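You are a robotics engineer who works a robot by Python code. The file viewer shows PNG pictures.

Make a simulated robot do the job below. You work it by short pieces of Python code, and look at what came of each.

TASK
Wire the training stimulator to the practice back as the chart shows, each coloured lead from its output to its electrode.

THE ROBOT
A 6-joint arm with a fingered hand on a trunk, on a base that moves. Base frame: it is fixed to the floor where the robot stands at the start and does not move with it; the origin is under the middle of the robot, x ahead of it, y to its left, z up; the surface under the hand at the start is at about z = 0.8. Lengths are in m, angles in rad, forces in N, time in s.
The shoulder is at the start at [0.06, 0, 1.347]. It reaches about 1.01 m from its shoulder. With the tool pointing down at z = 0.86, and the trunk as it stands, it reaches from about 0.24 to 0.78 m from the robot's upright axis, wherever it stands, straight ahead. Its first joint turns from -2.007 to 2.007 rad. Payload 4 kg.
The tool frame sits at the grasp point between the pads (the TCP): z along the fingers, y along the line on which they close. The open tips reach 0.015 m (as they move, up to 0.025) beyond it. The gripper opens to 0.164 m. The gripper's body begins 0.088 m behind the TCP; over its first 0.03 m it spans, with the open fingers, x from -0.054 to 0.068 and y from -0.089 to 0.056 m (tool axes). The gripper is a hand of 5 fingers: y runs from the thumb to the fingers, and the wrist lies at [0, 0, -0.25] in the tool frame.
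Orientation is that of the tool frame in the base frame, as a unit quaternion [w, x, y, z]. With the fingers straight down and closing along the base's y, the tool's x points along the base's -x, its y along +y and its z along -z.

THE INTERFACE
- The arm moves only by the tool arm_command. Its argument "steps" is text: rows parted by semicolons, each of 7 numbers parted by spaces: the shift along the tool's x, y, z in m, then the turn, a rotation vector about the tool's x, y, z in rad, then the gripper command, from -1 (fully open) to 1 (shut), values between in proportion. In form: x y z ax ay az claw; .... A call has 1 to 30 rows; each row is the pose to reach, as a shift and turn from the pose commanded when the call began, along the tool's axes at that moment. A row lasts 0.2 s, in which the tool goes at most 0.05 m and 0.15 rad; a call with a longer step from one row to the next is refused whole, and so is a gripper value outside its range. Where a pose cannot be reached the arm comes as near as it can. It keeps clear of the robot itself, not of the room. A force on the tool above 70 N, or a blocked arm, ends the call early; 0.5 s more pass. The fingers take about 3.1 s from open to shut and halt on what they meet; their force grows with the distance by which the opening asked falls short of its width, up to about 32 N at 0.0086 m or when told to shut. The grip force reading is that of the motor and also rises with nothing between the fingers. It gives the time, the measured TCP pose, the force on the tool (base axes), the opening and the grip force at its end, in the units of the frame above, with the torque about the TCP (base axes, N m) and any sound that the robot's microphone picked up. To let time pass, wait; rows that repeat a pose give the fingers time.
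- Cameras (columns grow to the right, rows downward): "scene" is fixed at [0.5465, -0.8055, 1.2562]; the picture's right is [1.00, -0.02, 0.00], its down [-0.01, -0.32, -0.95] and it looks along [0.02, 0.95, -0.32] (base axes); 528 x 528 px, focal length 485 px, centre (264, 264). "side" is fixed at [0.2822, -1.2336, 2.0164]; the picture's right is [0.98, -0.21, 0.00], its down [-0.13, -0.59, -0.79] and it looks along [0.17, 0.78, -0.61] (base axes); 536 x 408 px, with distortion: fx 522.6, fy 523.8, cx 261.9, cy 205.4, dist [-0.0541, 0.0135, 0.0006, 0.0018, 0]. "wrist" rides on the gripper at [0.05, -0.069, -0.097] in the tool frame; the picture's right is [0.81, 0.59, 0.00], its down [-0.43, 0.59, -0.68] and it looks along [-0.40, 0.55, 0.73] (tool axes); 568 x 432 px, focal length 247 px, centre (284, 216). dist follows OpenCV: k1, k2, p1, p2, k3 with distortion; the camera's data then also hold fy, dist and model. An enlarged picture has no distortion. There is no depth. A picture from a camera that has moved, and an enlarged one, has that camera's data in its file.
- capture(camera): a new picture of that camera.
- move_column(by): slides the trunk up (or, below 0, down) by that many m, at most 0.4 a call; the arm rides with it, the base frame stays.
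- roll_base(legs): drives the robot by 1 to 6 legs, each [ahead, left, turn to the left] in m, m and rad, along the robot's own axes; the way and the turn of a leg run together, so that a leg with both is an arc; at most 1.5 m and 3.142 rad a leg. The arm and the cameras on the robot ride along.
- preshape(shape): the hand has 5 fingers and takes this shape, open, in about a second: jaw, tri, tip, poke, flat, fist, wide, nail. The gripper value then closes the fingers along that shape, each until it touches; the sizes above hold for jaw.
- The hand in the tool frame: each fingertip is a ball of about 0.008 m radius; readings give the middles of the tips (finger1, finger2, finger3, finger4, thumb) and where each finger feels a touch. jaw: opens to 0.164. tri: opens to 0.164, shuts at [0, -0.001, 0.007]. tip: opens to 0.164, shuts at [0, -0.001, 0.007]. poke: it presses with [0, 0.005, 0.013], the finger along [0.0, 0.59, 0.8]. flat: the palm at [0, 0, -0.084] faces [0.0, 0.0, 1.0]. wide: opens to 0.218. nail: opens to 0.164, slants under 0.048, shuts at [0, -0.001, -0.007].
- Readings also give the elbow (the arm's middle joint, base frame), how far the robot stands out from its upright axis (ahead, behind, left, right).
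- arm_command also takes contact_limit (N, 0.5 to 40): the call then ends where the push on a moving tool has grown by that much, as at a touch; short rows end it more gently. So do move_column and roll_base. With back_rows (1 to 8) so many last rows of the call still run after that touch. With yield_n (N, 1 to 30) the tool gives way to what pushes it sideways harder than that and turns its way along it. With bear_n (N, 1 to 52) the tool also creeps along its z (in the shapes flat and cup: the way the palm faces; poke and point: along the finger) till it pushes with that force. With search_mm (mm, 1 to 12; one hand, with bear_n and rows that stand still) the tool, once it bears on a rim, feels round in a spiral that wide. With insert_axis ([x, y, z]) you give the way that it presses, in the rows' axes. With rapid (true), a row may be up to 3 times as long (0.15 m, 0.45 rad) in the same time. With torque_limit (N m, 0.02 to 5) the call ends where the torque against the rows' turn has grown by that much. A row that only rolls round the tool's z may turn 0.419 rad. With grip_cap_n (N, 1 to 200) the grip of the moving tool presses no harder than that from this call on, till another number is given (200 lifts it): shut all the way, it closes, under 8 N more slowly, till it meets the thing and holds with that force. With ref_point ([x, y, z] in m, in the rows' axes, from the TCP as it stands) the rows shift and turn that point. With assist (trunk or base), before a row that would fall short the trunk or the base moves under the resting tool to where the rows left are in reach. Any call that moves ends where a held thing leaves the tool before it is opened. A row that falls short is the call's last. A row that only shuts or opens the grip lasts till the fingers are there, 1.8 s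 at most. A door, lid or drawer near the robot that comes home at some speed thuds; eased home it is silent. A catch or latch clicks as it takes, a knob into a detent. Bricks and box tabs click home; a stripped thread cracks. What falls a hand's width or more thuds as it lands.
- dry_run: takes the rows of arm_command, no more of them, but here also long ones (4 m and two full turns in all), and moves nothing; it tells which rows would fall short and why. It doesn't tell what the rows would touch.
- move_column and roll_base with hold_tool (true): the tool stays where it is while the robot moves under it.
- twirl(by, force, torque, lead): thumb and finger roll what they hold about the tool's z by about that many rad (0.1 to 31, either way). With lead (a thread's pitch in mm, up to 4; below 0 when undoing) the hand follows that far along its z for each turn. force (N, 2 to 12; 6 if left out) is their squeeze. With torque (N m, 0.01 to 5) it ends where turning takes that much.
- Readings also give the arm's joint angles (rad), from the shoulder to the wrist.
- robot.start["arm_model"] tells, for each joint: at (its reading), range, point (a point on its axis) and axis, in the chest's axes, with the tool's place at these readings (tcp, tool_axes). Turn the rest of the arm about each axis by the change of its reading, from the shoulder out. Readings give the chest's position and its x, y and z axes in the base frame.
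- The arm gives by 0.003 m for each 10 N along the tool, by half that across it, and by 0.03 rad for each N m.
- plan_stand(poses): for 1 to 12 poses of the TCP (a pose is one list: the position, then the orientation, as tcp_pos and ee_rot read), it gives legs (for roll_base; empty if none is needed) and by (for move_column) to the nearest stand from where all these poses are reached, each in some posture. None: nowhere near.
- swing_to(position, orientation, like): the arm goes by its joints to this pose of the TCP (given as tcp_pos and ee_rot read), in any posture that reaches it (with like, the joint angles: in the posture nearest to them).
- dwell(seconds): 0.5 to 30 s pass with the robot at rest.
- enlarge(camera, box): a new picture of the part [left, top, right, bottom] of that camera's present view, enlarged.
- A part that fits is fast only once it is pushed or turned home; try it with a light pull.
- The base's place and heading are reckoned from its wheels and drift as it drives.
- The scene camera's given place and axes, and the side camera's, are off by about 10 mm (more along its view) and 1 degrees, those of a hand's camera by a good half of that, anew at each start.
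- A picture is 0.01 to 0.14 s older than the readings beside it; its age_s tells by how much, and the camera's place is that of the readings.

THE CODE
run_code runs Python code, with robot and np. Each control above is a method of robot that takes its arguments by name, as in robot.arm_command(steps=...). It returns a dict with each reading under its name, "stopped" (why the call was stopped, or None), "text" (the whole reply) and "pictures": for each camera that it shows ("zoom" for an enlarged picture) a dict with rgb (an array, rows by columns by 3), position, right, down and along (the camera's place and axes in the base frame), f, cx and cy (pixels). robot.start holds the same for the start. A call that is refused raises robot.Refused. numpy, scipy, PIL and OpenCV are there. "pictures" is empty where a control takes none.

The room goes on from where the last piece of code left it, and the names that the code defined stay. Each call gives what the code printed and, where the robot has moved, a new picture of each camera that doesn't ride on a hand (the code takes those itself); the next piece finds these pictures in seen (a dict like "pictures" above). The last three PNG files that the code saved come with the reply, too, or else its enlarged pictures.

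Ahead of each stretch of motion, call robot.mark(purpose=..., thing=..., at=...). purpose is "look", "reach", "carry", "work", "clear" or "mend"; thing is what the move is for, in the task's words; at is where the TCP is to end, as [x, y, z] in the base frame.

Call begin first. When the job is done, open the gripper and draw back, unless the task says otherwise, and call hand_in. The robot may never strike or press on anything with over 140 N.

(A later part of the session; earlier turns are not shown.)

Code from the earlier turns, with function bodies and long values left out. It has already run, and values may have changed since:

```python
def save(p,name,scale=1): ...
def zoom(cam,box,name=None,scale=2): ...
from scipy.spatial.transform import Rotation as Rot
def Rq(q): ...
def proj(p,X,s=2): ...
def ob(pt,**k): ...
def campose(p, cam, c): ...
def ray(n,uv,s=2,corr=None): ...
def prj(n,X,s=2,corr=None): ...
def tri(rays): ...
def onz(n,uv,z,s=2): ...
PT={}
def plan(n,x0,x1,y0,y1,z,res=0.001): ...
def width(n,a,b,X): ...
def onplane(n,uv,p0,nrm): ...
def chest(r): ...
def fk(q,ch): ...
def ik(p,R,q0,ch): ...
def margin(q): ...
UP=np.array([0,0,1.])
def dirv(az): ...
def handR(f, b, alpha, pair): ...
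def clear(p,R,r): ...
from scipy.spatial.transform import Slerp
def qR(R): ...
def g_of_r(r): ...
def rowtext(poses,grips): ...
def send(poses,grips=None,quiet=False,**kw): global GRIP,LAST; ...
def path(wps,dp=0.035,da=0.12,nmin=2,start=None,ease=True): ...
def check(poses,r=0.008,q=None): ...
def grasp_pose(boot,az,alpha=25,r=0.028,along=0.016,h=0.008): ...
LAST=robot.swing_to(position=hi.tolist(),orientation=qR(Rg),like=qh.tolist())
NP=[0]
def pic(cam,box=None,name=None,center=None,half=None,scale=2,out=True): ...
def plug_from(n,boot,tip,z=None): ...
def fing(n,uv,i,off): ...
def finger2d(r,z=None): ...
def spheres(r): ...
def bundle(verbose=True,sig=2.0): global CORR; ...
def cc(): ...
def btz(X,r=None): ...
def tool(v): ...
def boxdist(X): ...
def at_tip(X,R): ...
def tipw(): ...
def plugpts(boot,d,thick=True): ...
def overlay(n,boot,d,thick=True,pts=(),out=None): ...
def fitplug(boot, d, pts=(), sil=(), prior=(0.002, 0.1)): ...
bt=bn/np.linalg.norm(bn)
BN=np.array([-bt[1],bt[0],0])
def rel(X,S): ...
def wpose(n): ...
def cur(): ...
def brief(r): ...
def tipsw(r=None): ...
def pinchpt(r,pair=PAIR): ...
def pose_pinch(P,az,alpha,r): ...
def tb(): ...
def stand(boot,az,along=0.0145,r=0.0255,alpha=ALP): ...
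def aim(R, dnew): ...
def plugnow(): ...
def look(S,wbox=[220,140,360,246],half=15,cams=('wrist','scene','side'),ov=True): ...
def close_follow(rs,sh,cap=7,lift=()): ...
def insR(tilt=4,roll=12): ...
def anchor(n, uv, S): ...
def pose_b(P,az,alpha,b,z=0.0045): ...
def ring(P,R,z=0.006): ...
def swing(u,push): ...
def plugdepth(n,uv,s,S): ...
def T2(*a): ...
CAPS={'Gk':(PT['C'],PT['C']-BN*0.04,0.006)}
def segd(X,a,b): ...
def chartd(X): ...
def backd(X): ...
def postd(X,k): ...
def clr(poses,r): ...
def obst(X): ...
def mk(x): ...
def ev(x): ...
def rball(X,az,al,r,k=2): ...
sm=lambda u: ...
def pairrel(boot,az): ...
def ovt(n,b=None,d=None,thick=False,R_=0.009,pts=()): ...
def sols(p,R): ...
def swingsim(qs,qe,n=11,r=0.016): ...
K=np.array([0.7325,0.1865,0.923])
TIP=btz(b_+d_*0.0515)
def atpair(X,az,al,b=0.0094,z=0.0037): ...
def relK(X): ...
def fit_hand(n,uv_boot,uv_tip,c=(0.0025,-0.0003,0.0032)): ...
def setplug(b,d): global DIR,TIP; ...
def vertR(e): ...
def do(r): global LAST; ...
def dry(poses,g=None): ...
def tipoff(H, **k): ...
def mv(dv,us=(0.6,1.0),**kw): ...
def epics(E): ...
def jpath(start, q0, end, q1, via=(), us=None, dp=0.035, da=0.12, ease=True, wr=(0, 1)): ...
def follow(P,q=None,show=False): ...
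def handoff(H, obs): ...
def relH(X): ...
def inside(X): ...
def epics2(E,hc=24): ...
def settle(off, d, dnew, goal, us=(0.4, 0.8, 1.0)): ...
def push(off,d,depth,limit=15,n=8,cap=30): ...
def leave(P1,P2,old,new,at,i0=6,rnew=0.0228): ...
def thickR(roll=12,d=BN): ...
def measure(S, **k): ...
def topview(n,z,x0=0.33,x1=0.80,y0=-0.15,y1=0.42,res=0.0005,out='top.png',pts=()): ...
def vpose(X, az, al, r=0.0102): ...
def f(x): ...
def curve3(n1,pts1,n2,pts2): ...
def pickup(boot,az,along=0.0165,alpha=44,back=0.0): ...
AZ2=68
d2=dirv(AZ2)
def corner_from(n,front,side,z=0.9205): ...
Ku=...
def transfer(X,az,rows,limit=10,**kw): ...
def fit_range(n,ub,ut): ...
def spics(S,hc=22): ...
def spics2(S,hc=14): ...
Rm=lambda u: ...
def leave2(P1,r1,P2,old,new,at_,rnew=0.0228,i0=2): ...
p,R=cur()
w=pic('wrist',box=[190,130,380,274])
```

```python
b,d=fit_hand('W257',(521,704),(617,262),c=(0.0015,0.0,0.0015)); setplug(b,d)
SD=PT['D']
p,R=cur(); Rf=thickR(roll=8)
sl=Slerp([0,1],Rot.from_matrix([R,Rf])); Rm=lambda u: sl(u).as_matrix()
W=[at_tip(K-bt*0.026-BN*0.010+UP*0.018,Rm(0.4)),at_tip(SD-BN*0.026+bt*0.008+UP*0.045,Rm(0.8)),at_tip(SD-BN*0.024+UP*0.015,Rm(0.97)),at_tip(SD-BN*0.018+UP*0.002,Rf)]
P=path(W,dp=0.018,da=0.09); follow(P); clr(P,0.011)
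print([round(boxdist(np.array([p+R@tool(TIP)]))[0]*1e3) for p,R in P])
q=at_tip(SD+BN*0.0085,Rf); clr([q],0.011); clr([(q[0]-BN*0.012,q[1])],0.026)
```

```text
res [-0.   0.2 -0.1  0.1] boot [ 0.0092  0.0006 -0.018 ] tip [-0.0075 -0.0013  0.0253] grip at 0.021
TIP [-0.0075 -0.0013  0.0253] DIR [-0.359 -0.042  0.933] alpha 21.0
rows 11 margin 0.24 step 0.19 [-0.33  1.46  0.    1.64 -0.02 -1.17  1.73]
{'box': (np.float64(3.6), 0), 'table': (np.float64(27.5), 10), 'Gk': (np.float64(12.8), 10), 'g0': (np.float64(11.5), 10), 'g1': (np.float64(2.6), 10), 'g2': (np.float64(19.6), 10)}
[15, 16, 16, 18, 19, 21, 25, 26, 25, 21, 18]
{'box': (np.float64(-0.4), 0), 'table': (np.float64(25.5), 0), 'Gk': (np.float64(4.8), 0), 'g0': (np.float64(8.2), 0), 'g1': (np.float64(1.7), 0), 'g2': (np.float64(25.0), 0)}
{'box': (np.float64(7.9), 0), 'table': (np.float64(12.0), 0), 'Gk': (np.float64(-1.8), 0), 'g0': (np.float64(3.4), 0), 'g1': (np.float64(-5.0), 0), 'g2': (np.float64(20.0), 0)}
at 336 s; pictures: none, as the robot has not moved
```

```python
Rf=thickR(roll=3); sl=Slerp([0,1],Rot.from_matrix([R,Rf])); Rm=lambda u: sl(u).as_matrix()
W=[at_tip(K-bt*0.026-BN*0.010+UP*0.018,Rm(0.4)),at_tip(SD-BN*0.026+bt*0.008+UP*0.045,Rm(0.8)),at_tip(SD-BN*0.024+UP*0.015,Rm(0.97)),at_tip(SD-BN*0.018+UP*0.002,Rf)]
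P=path(W,dp=0.018,da=0.09); follow(P); clr(P,0.011); clr([at_tip(SD+BN*0.0085,Rf)],0.011)
robot.mark(purpose='carry',thing='yellow lead, thick plug to output D',at=P[-1][0].round(3).tolist())
send(P,1.0); tb(); spics(SD)
```

```text
rows 11 margin 0.25 step 0.18 [-0.31  1.46  0.    1.64 -0.07 -1.16  1.83]
{'box': (np.float64(3.5), 0), 'table': (np.float64(29.6), 10), 'Gk': (np.float64(14.5), 10), 'g0': (np.float64(10.1), 10), 'g1': (np.float64(4.0), 10), 'g2': (np.float64(22.2), 10)}
{'box': (np.float64(-0.4), 0), 'table': (np.float64(27.6), 0), 'Gk': (np.float64(8.3), 0), 'g0': (np.float64(7.4), 0), 'g1': (np.float64(3.0), 0), 'g2': (np.float64(27.5), 0)}
stopped: None {'time': 338.5, 'tcp_pos': [0.6685, 0.2113, 0.8584], 'ft_force': [-0.1, 0.1, -0.4], 'finger_gap': 0.0247, 'grip_force': 16.8, 'joint angles': [-0.305, 1.454, 0.0, 1.655, -0.079, -1.182, 1.833]}
  tips [[0.0079, -0.0038, -0.0002], [0.0058, 0.0076, 0.0012], [-0.0058, 0.0131, 0.0028], [-0.0116, -0.007, 0.0011], [0.0001, -0.0117, 0.0017]] {'touch': [None, [0.0038, 0.0037, 0.001], [-0.004, 0.0075, 0.0018], [-0.006, -0.0048, 0.0009], None]}
tips btz [[-8.7, -1.2, -0.2], [-3.2, 9.0, 1.2], [9.6, 10.7, 2.8], [8.9, -10.2, 1.1], [-3.7, -11.1, 1.7]]
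touch btz [None, [-2.5, 4.7, 1.0], [6.1, 5.9, 1.8], [4.2, -6.4, 0.9], None]
W258 C259 S260
W258 tip [558. 343.] boot [472. 742.] hole [583. 235.]
C259 tip [582. 508.] boot [163. 594.] hole [744. 496.]
S260 tip [567. 377.] boot [277. 514.] hole [681. 341.]
at 338 s; pictures: scene, side, W258.png, C259.png, S260.png
```

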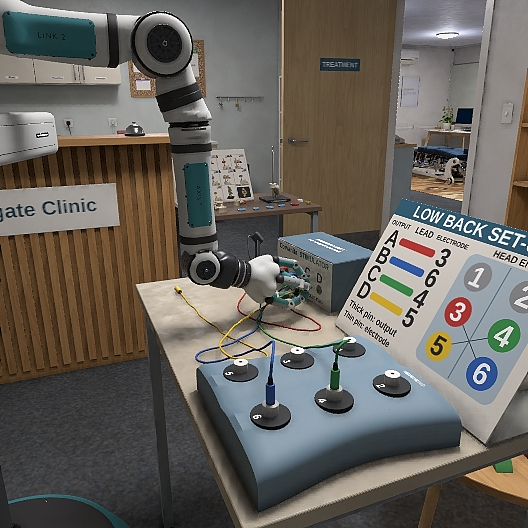

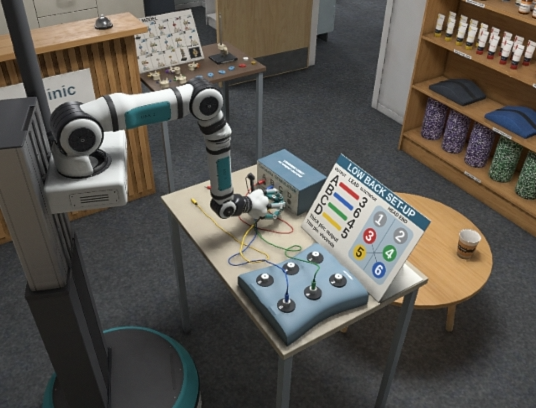

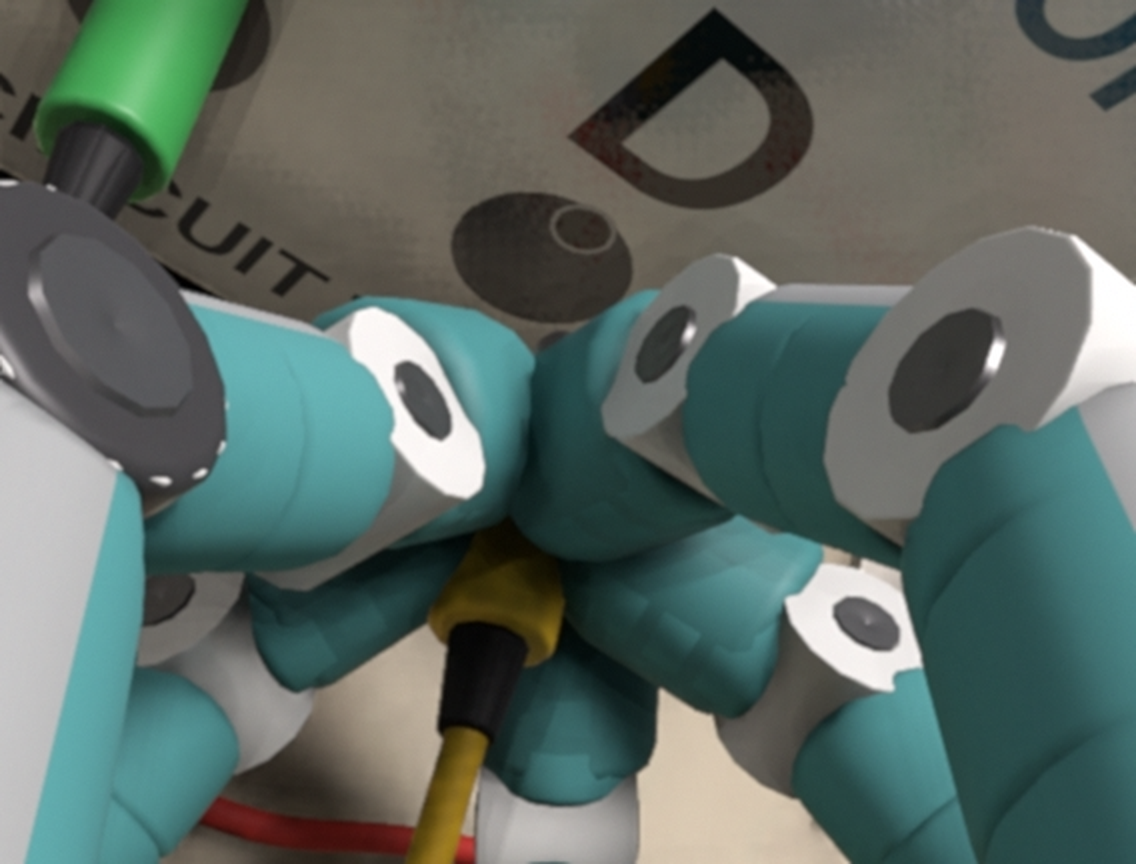

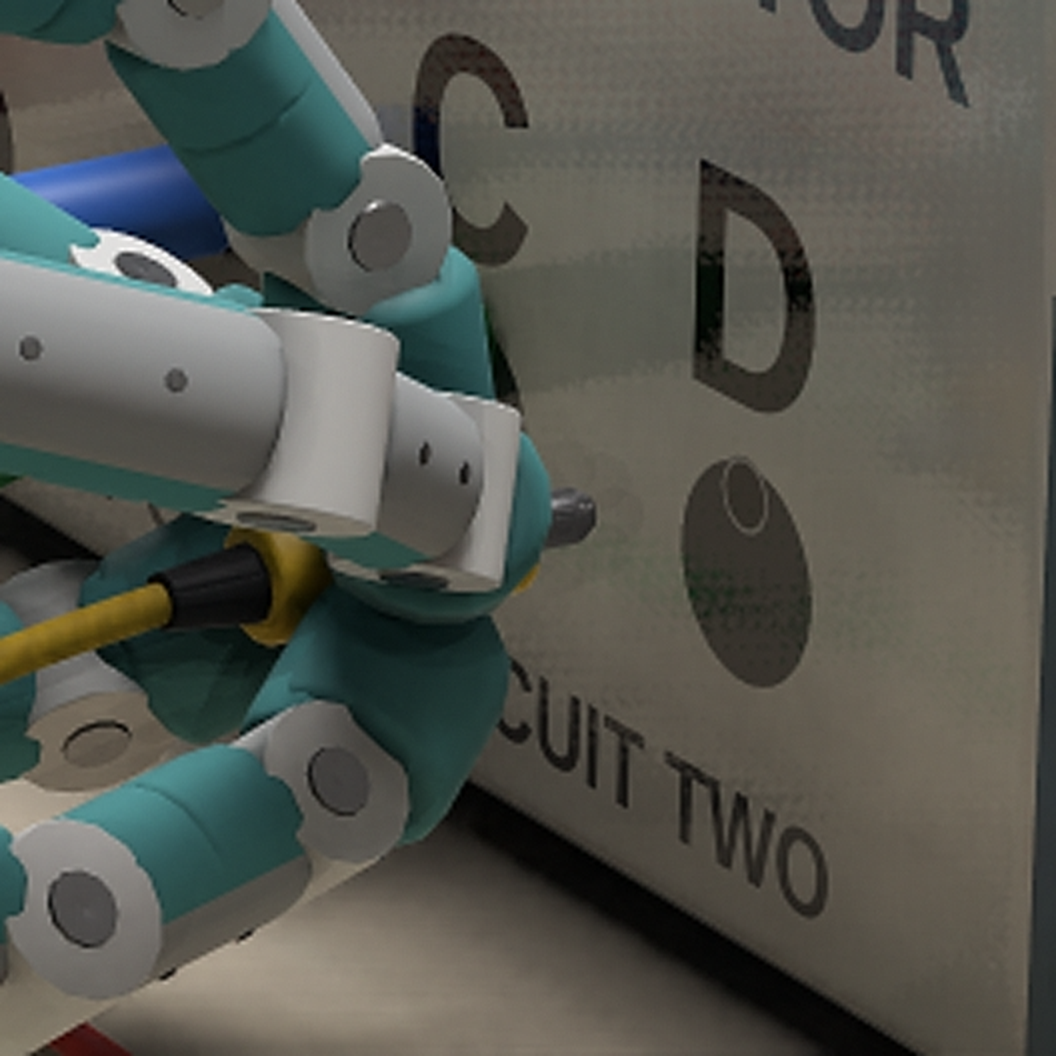

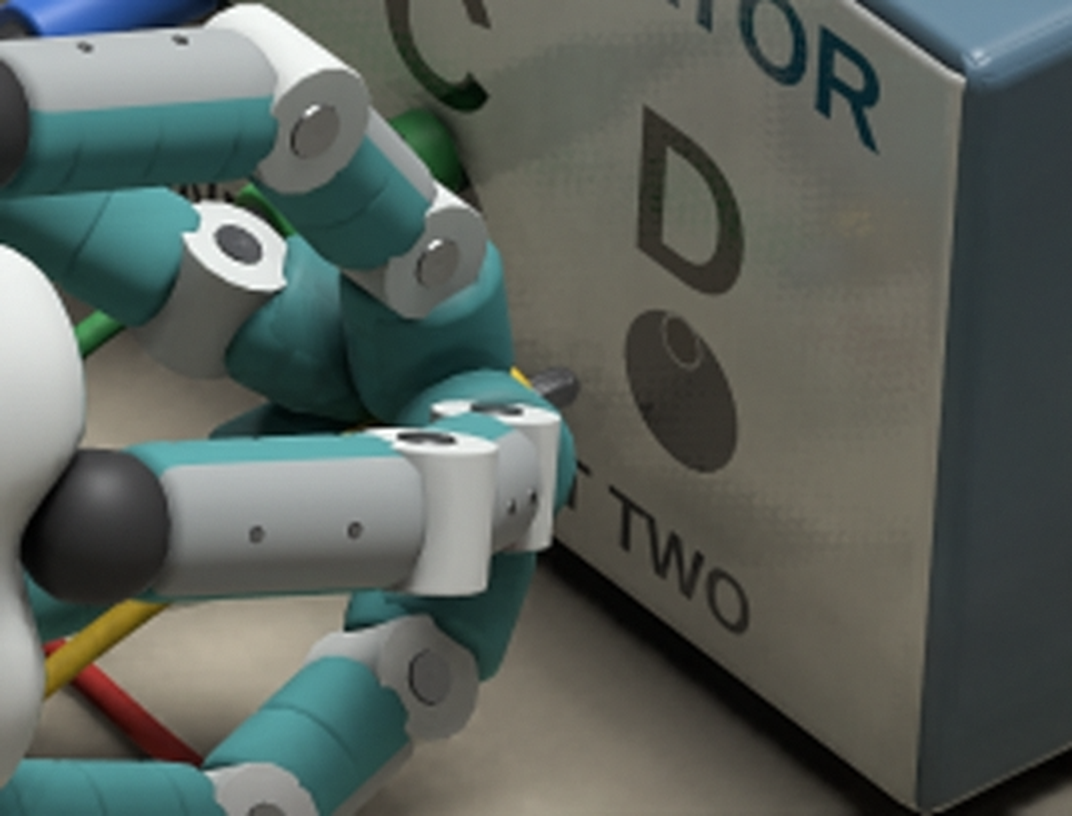

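```python
off,d=measure(SD,W258=((583,229),(560,341),(466,732)),C259=((744,496),(595,513),(165,603)),S260=((680,341),(578,383),None))
settle(off,d,BN,-BN*0.0022,us=(0.3,0.65,0.9,1.0,1.0)); tb()
spics2(SD)
```

```text
anchor [-0.3 -0.5 -0.3]
anchor [ 0. -0.  0.]
anchor [ 0.2 -0.   0. ]
W258 tip res [ 3. -3.] boot res [-1.  1.]
C259 tip res [-0.  3.] boot res [ 1. -1.]
S260 tip res [-2.  0.] boot res None
TIP [-0.0076 -0.0008  0.0268] DIR [-0.363 -0.018  0.932] alpha 21.3
len 0.0470 off [-15.32  -7.15   0.89] BN,bt,z [-16.91  -0.2    0.89] az 24.3 el 0.7
stopped: None {'time': 339.6, 'tcp_pos': [0.6823, 0.2177, 0.8577], 'ft_force': [0.0, -0.5, 0.1], 'finger_gap': 0.0224, 'grip_force': 17.0, 'joint angles': [-0.297, 1.454, 0.0, 1.613, -0.113, -1.126, 1.841]}
  tips [[0.0081, -0.0043, 0.0011], [0.0064, 0.0072, 0.0015], [-0.0043, 0.0131, 0.003], [-0.0103, -0.0072, 0.0015], [0.0, -0.0115, 0.0033]] {'touch': [None, [0.0039, 0.0039, 0.0021], [-0.0036, 0.0079, 0.0016], [-0.0076, -0.0049, 0.0022], None]}
tips btz [[-9.0, -1.6, 1.1], [-3.9, 8.8, 1.5], [8.1, 11.1, 3.0], [7.6, -10.0, 1.5], [-3.6, -10.9, 3.3]]
touch btz [None, [-2.5, 4.9, 2.1], [5.9, 6.4, 1.6], [5.7, -7.0, 2.2], None]
W261 C262 S263
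W261 tip [527. 452.] hole [525. 444.]
C262 tip [669. 472.] hole [689. 485.]
S263 tip [586. 378.] hole [597. 382.]
at 340 s; pictures: scene, side, W261.png, C262.png, S263.png
```

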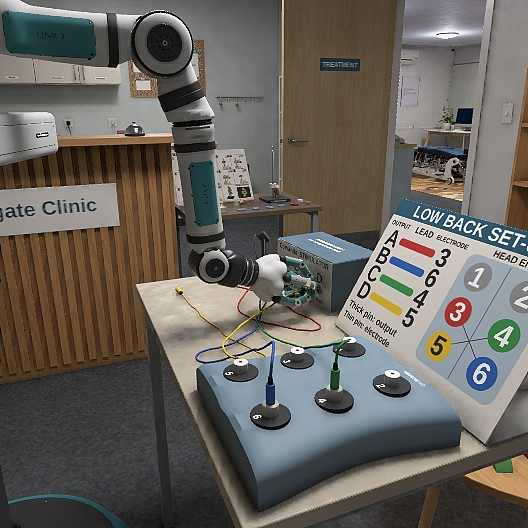

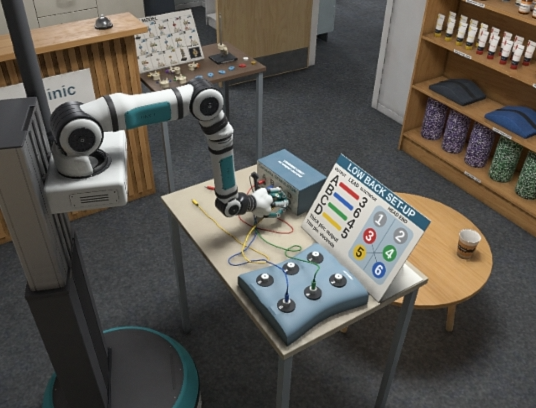

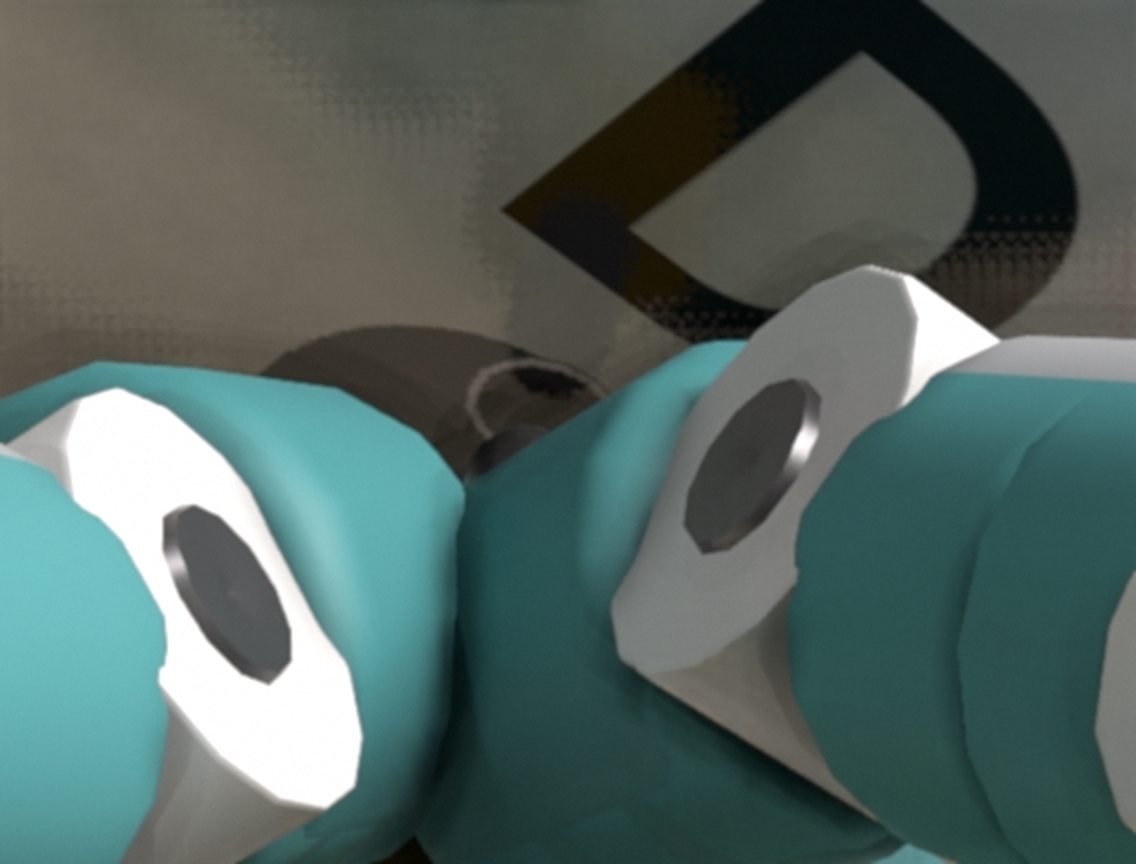

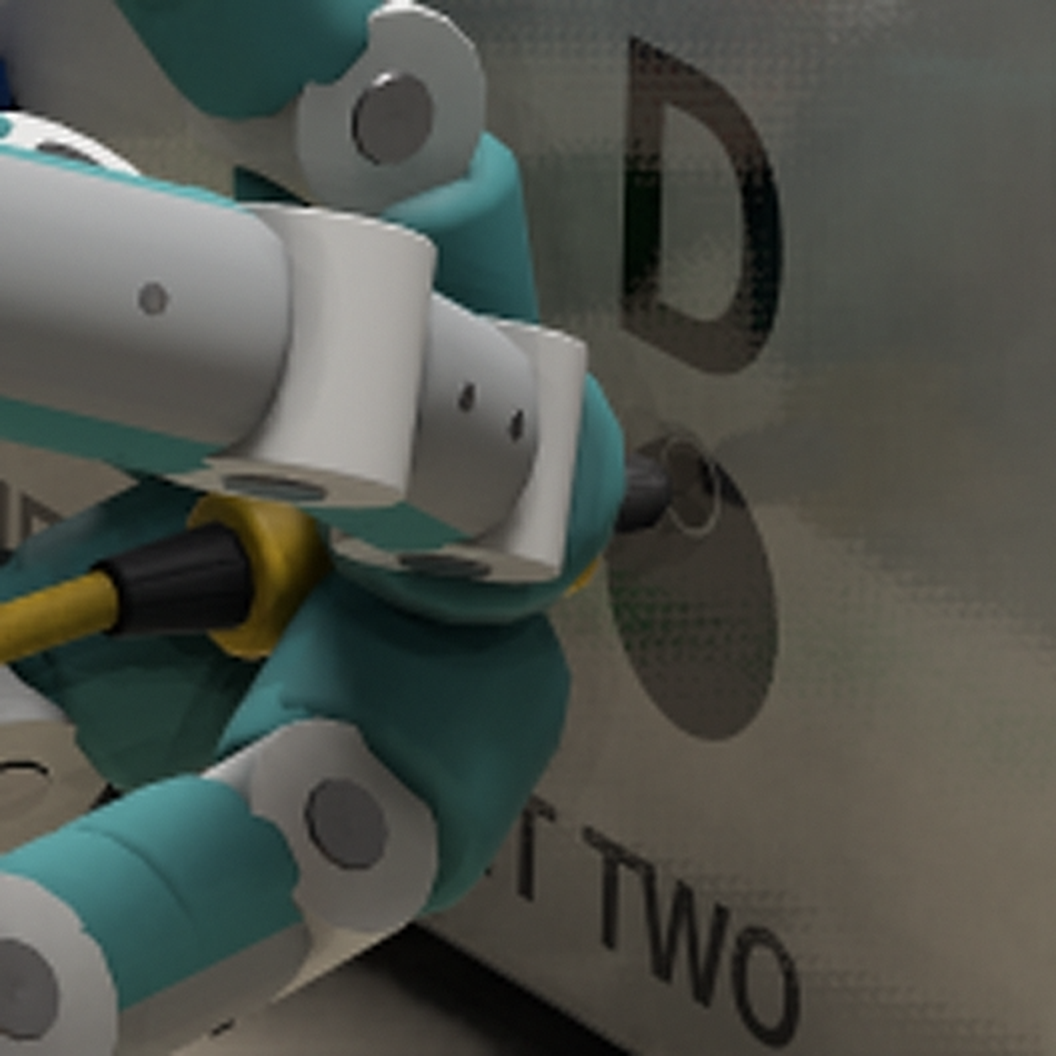

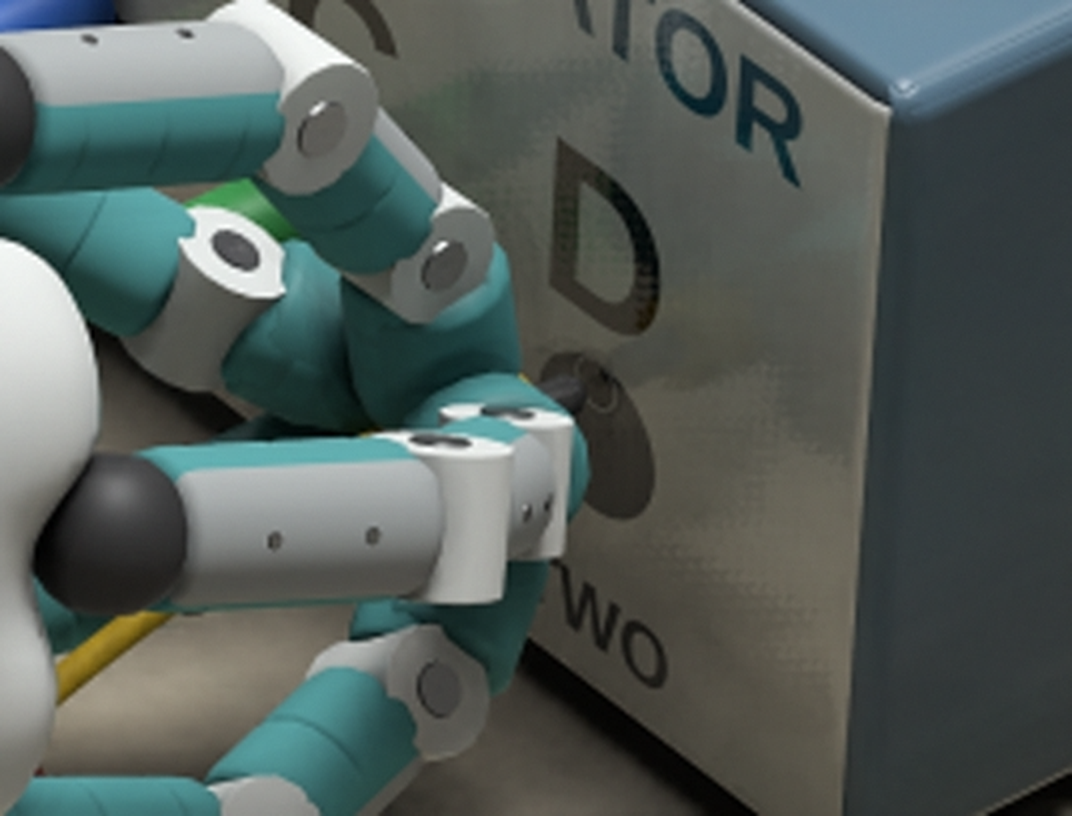

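```python
off=tipoff(SD,W261=((543,412),(527,448)),C262=((690,485),(668,488)),S263=((596,382),(583,390)))
print('BN,bt,z',(np.array([off@BN,off@bt,off[2]])*1e3).round(2))
if np.linalg.norm(off-BN*(off@BN))<0.0012:
    robot.mark(purpose='work',thing='yellow lead, thick plug into output D',at=(cur()[0]+BN*0.011).round(3).tolist())
    push(off,BN,0.0165,limit=14); print(LAST.get('heard'))
    print(pic('scene',center=SD-BN*0.015,half=14),pic('side',center=SD-BN*0.008,half=12))
```

```text
anchor [-1.1 -0.7 -1.2]
anchor [-0.1  0.  -0. ]
anchor [ 0.1 -0.  -0. ]
tip-hole [-1.85 -0.8  -0.22] [('W261', [4.0, -4.0]), ('C262', [-2.0, 4.0]), ('S263', [-0.0, -1.0])]
BN,bt,z [-2.02 -0.08 -0.22]
stopped: stopped in row 9: the force on the tool changed by as much as was asked; the commanded pose now lies on the row's line, as far along as the tool got {'time': 342.2, 'tcp_pos': [0.6919, 0.2223, 0.8583], 'ft_force': [-2.6, -2.5, 1.0], 'finger_gap': 0.0226, 'grip_force': 30.2, 'joint angles': [-0.3, 1.459, 0.0, 1.576, -0.112, -1.098, 1.845]}
  tips [[0.0079, -0.0032, 0.0015], [0.0048, 0.0063, 0.001], [-0.0028, 0.0121, 0.0025], [-0.0103, -0.0072, 0.0015], [0.0007, -0.0095, 0.0019]] {'touch': [None, [0.0032, 0.0046, 0.0035], [-0.0035, 0.0076, 0.0024], [-0.0067, -0.0041, 0.0018], None], 'heard': 'snap'}
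tips btz [[-8.5, -0.6, 1.5], [-2.6, 7.5, 1.0], [6.4, 10.6, 2.5], [7.6, -10.0, 1.5], [-3.6, -8.8, 1.9]]
touch btz [None, [-1.6, 5.4, 3.5], [5.7, 6.1, 2.4], [5.1, -6.0, 1.8], None]
snap
C264 S265
at 342 s; pictures: scene, side, C264.png, S265.png
```

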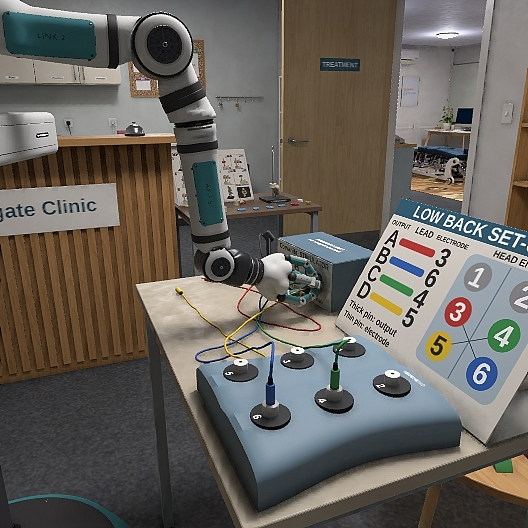

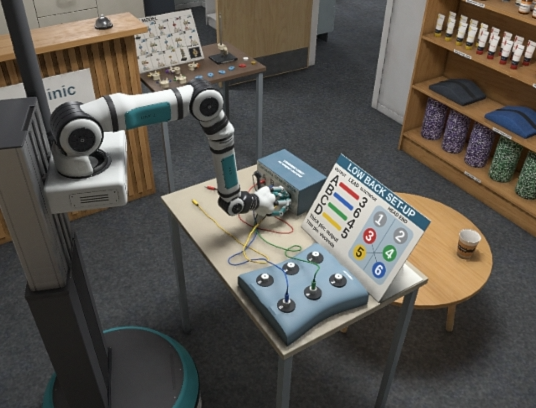

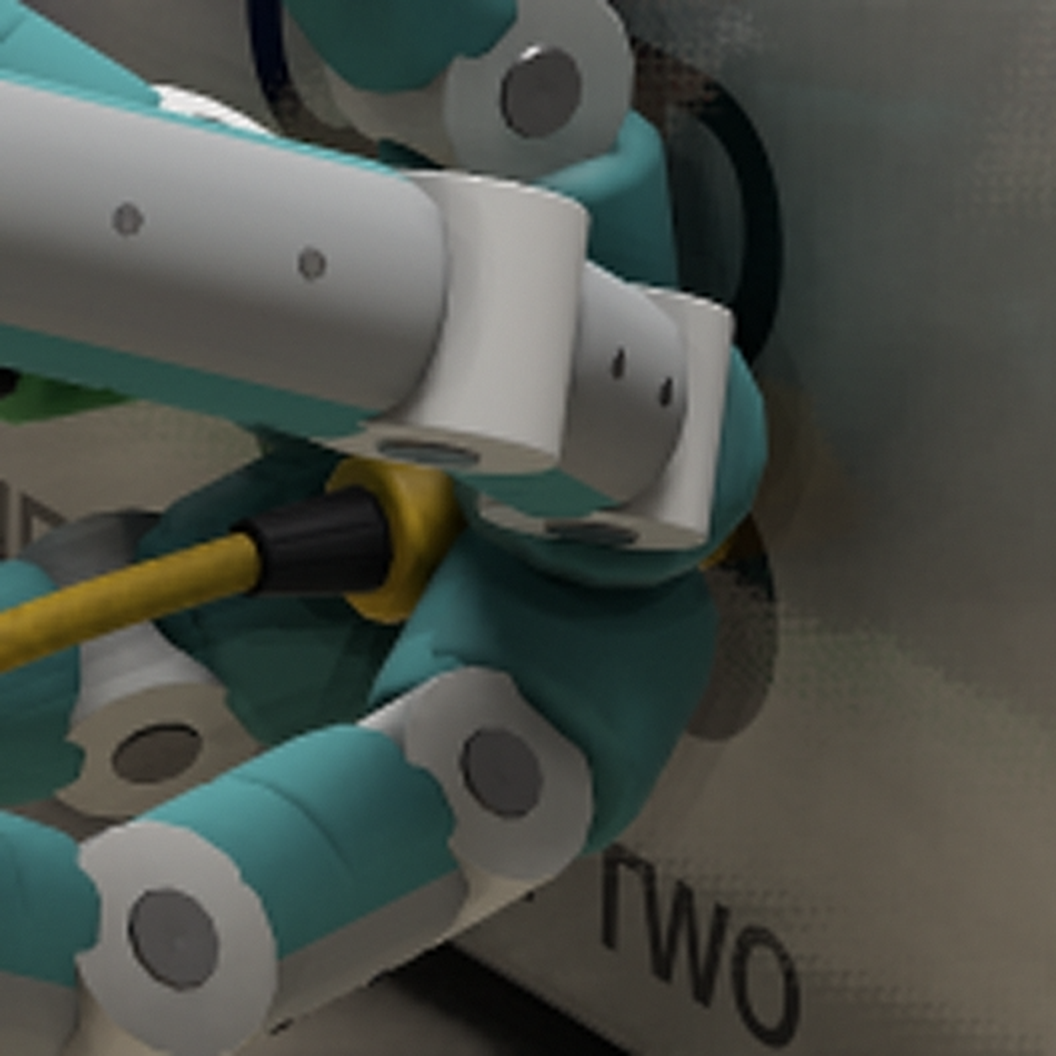

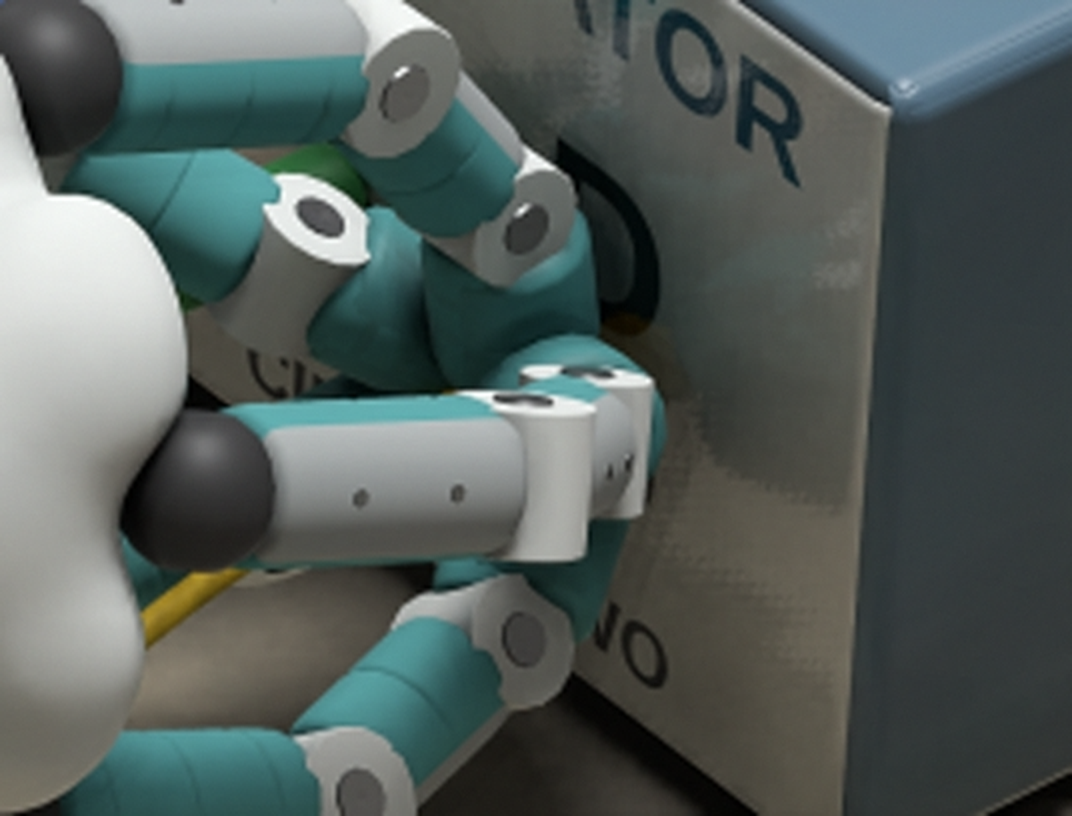

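```python
mv(-BN*0.0038,us=(0.6,1,1,1)); print(np.array(LAST['mean force'])@BN,LAST.get('heard'))
CAPS['Yk']=(SD,SD-BN*0.04,0.006)
print(pic('scene',center=SD-BN*0.015,half=14),pic('side',center=np.array([0.54,0.14,0.81]),half=84),pic('scene',center=np.array([0.43,0.35,0.81]),half=40))
n='S%d'%(NP[0]-1); topview(n,0.802,x0=0.30,x1=0.80,y0=-0.15,y1=0.47,pts=[PT['e%d'%i] for i in (1,3,5)]+[PT[k] for k in 'BCD']+[K])
```

```text
stopped: None {'time': 343.0, 'tcp_pos': [0.6916, 0.2221, 0.8584], 'ft_force': [3.0, 2.5, -0.4], 'finger_gap': 0.0225, 'grip_force': 30.4, 'joint angles': [-0.3, 1.457, 0.0, 1.581, -0.113, -1.105, 1.845]}
  tips [[0.0079, -0.0032, 0.0015], [0.0048, 0.0063, 0.001], [-0.0028, 0.0121, 0.0025], [-0.0103, -0.0072, 0.0015], [0.0007, -0.0095, 0.0019]] {'mean force': [3.4, 1.38, -0.58], 'touch': [None, [0.003, 0.0043, 0.002], [-0.0031, 0.0069, 0.0022], [-0.0073, -0.0054, 0.0017], None]}
3.6620953277781005 None
C266 S267 C268
at 343 s; pictures: scene, side, S267.png, C268.png, top.png
```

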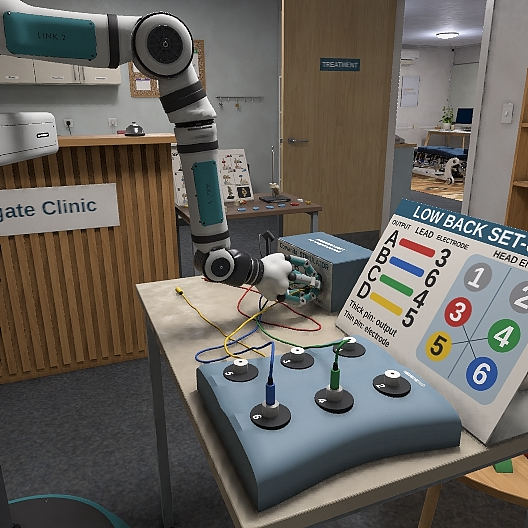

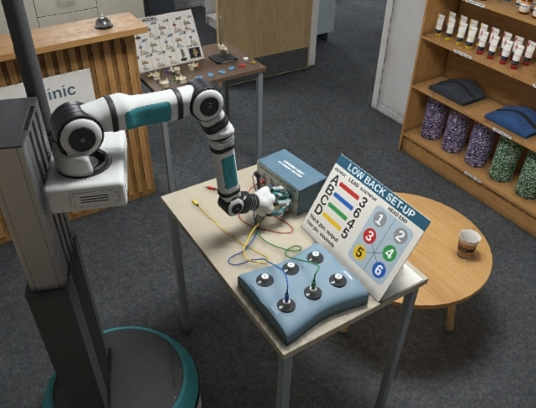

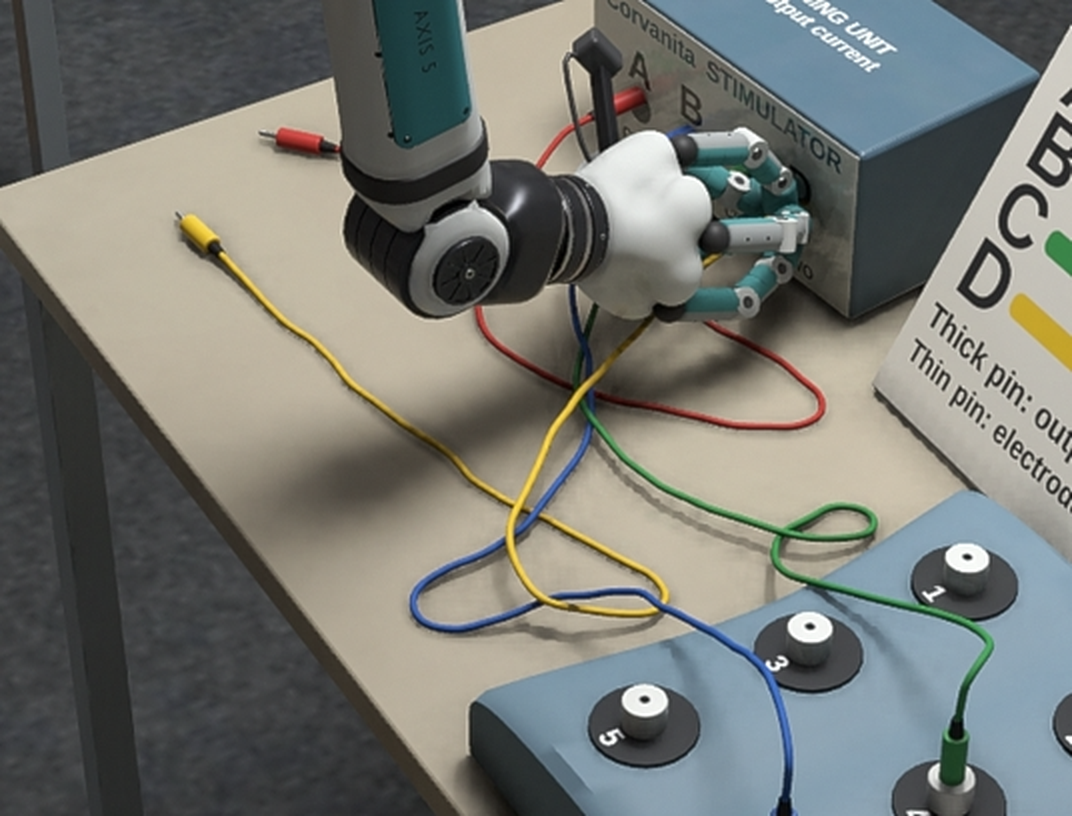

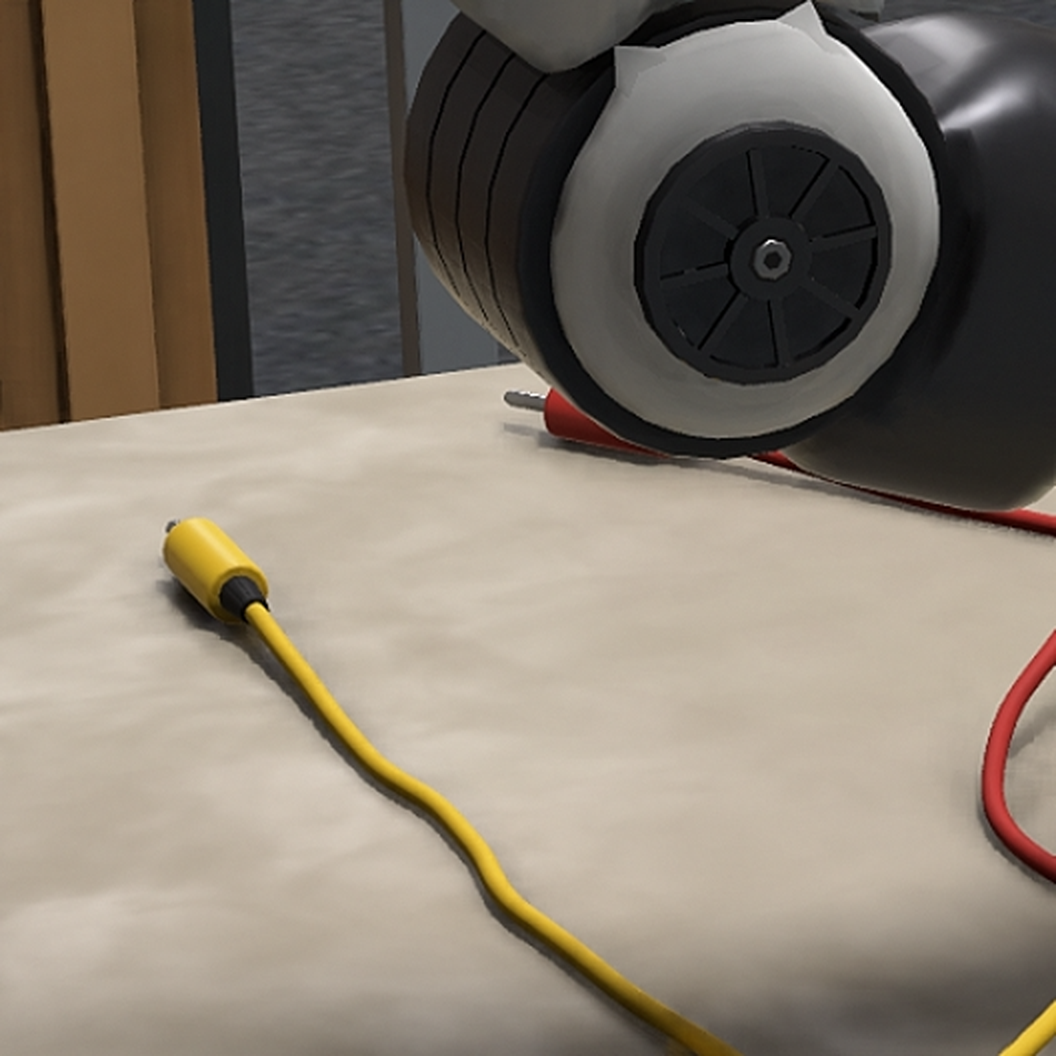

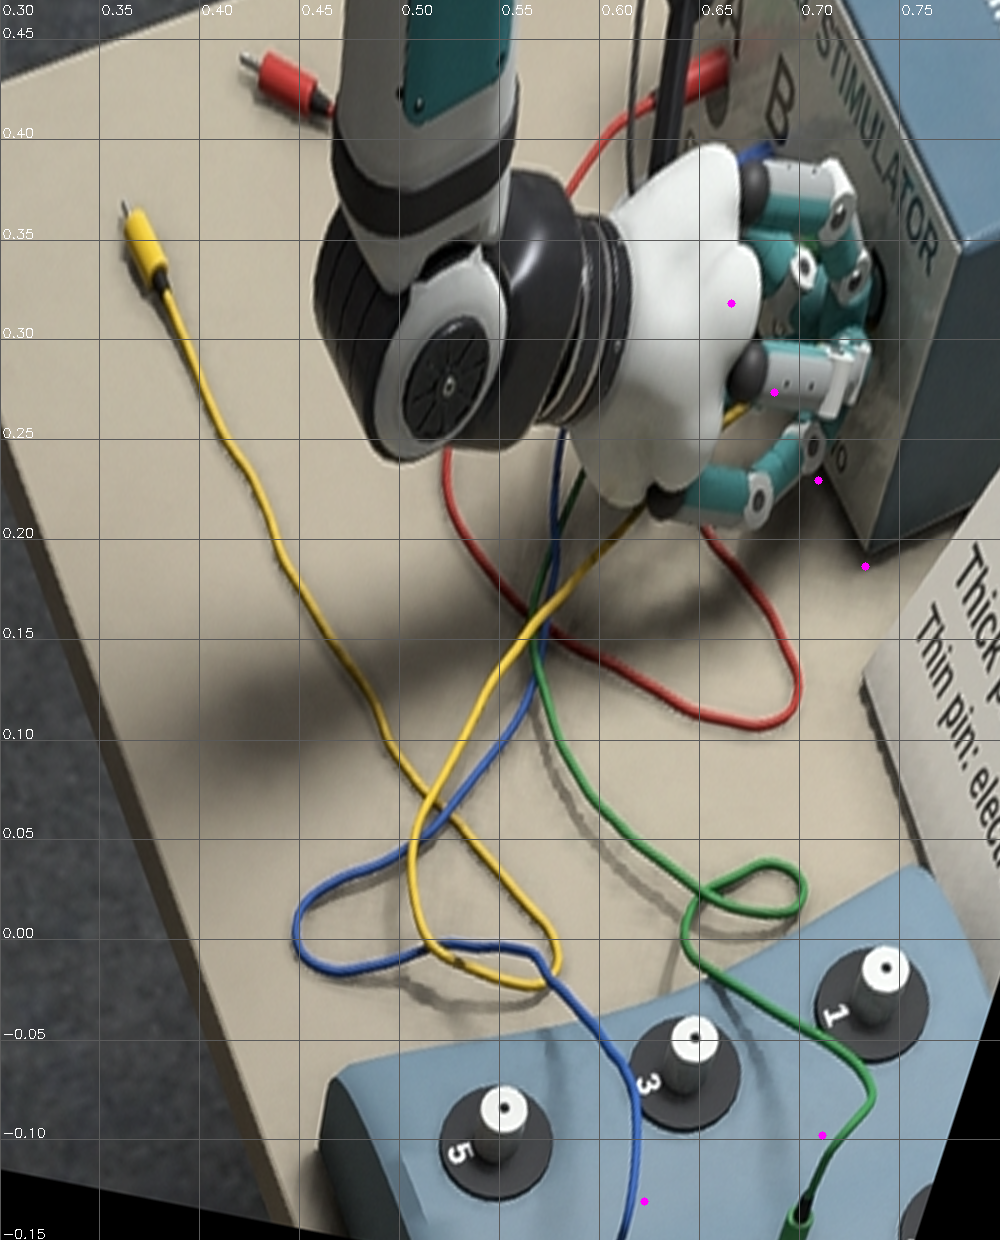

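```python
PLEN=0.0515
brn,azrn,L=plug_from('S267',(337,150),(259,134)); print(brn,azrn,L)
byn,azyn,L=plug_from('S267',(221,253),(176,213)); print(byn,azyn,L)
CAPS['Yn']=(byn+dirv(azyn)*0.014,byn+dirv(azyn)*0.046,0.006)
p,R=cur()
P1=[(p-BN*x+UP*h+bt*y,R) for x,h,y in [(0.0005,0,0),(0.005,0,0),(0.013,0.004,0.001),(0.023,0.014,0.002),(0.033,0.032,0.002)]]
r1=[0.0165,0.021,0.0245,0.025,0.025]
q0=follow(P1); clr(P1,r1)
for al in (46,50,55):
    p2,Rg=stand(brn,azrn,along=0.0165,r=0.0228,alpha=al); hv=(p2+UP*0.016,Rg); print(al,[q.round(2) for q in sols(*hv)])
```

```text
[0.4641967  0.40883604 0.806     ] 150.2683352644246 0.05186535632645063
[0.38261684 0.319208   0.806     ] 116.58922623405617 0.04927871181575028
rows 5 margin 0.25 step 0.08 [-0.29  1.36  0.    1.74 -0.12 -1.17  1.83]
{'box': (np.float64(0.3), 0), 'table': (np.float64(19.1), 1), 'Gk': (np.float64(5.0), 1), 'g0': (np.float64(5.4), 1), 'g1': (np.float64(-1.0), 2), 'g2': (np.float64(24.8), 2), 'Yk': (np.float64(-2.2), 3)}
46 [array([-0.57,  1.54,  0.  ,  0.94, -2.42, -1.19,  2.51]), array([-0.57,  1.54,  0.  ,  0.94,  0.72,  1.19, -0.63])]
50 [array([-0.59,  1.49,  0.  ,  1.02, -2.45, -1.1 ,  2.52]), array([-0.59,  1.49,  0.  ,  1.02,  0.7 ,  1.1 , -0.62])]
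55 [array([-0.62,  1.44,  0.  ,  1.1 , -2.48, -1.  ,  2.54]), array([-0.62,  1.44,  0.  ,  1.1 ,  0.66,  1.  , -0.6 ])]
at 343 s; pictures: none, as the robot has not moved
```

```python
P1=[(p-BN*x+UP*h+bt*y,R) for x,h,y in [(0.0005,0,0),(0.005,0,0),(0.014,0.004,0.001),(0.025,0.013,0.001),(0.035,0.032,0.001)]]
q0=follow(P1)
p2,Rg=stand(brn,azrn,along=0.0165,r=0.0228,alpha=50); hv=(p2+UP*0.016,Rg); q1=sols(*hv)[0]
P2=jpath(P1[-1],q0,hv,q1,via=[np.array([0.63,0.22,0.925]),np.array([0.55,0.32,0.925]),np.array([0.465,0.405,0.885])],dp=0.035,da=0.125)
follow(P2,q0,show=True); clr(P2,0.025)
```

```text
rows 5 margin 0.24 step 0.08 [-0.29  1.36  0.    1.75 -0.11 -1.17  1.83]
[0.654 0.207 0.901] [-0.27  1.32  0.    1.79 -0.19 -1.17  1.85]
[0.641 0.214 0.919] [-0.24  1.27  0.    1.86 -0.33 -1.17  1.9 ]
[0.624 0.224 0.925] [-0.2   1.25  0.    1.87 -0.5  -1.16  1.95]
[0.61  0.239 0.925] [-0.18  1.25  0.    1.86 -0.66 -1.16  1.99]
[0.596 0.257 0.925] [-0.17  1.26  0.    1.83 -0.8  -1.15  2.03]
[0.583 0.275 0.925] [-0.18  1.27  0.    1.79 -0.93 -1.15  2.07]
[0.571 0.293 0.925] [-0.18  1.28  0.    1.75 -1.06 -1.14  2.11]
[0.559 0.309 0.925] [-0.19  1.29  0.    1.7  -1.19 -1.14  2.15]
[0.547 0.323 0.925] [-0.21  1.3   0.    1.65 -1.31 -1.14  2.18]
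[0.535 0.337 0.923] [-0.23  1.31  0.    1.6  -1.42 -1.13  2.22]
[0.523 0.349 0.92 ] [-0.25  1.32  0.    1.55 -1.54 -1.13  2.25]
[0.511 0.362 0.915] [-0.28  1.33  0.    1.49 -1.64 -1.13  2.28]
[0.5   0.373 0.91 ] [-0.32  1.35  0.    1.43 -1.74 -1.13  2.31]
[0.489 0.383 0.904] [-0.35  1.36  0.    1.37 -1.85 -1.12  2.34]
[0.479 0.393 0.897] [-0.39  1.38  0.    1.32 -1.94 -1.12  2.37]
[0.47  0.401 0.89 ] [-0.42  1.39  0.    1.26 -2.04 -1.12  2.4 ]
[0.462 0.407 0.882] [-0.46  1.41  0.    1.21 -2.14 -1.11  2.43]
[0.455 0.413 0.871] [-0.5   1.43  0.    1.15 -2.24 -1.11  2.46]
[0.448 0.418 0.858] [-0.54  1.46  0.    1.08 -2.34 -1.11  2.49]
[0.443 0.421 0.847] [-0.57  1.48  0.    1.04 -2.41 -1.11  2.51]
[0.441 0.422 0.842] [-0.59  1.49  0.    1.02 -2.45 -1.1   2.52]
rows 21 margin 0.24 step 0.17 [-0.59  1.49  0.    1.02 -2.45 -1.1   2.52]
{'table': (np.float64(16.8), 20), 'g0': (np.float64(25.2), 0), 'g1': (np.float64(25.5), 0), 'Yk': (np.float64(22.4), 0)}
at 343 s; pictures: none, as the robot has not moved
```

```python
leave2(P1,r1,P2,'yellow lead, thick plug','red lead, thin plug',p2)
n=pic('wrist',box=[190,140,380,284]); d=dirv(azrn); overlay(n,brn,d,thick=False); print(n,prj(n,brn),prj(n,brn+d*PLEN)); pairrel(brn,azrn)
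print(pic('scene',center=PT['C']-BN*0.03,half=48))
```

```text
stopped: None {'time': 344.5, 'tcp_pos': [0.6584, 0.2043, 0.889], 'ft_force': [1.0, -0.2, -0.1], 'finger_gap': 0.034, 'grip_force': 0.0, 'joint angles': [-0.283, 1.353, 0.0, 1.773, -0.124, -1.183, 1.834]}
  tips [[0.0217, -0.0069, 0.0057], [0.0145, 0.0191, 0.0066], [-0.0138, 0.0194, 0.006], [-0.0232, -0.0081, 0.0057], [0.0004, -0.0247, 0.0059]] {}
stopped: None {'time': 349.8, 'tcp_pos': [0.4408, 0.4233, 0.8447], 'ft_force': [-0.5, -0.6, -0.1], 'finger_gap': 0.0293, 'grip_force': 0.1, 'joint angles': [-0.581, 1.463, 0.0, 1.065, -2.44, -1.093, 2.501]}
  tips [[0.0217, -0.0069, 0.0057], [0.0123, 0.0188, 0.0074], [-0.0126, 0.0182, 0.0068], [-0.0216, -0.0071, 0.0056], [0.0002, -0.0226, 0.0069]] {}
W269 [332.77853472 598.29829362] [548.57764513 187.46948617]
ball 3 along 17.1 right 13.9 z 28.3
ball 4 along 15.8 right -12.9 z 28.8
C270
at 350 s; pictures: scene, side, W269.png, W269_o.png, C270.png
```

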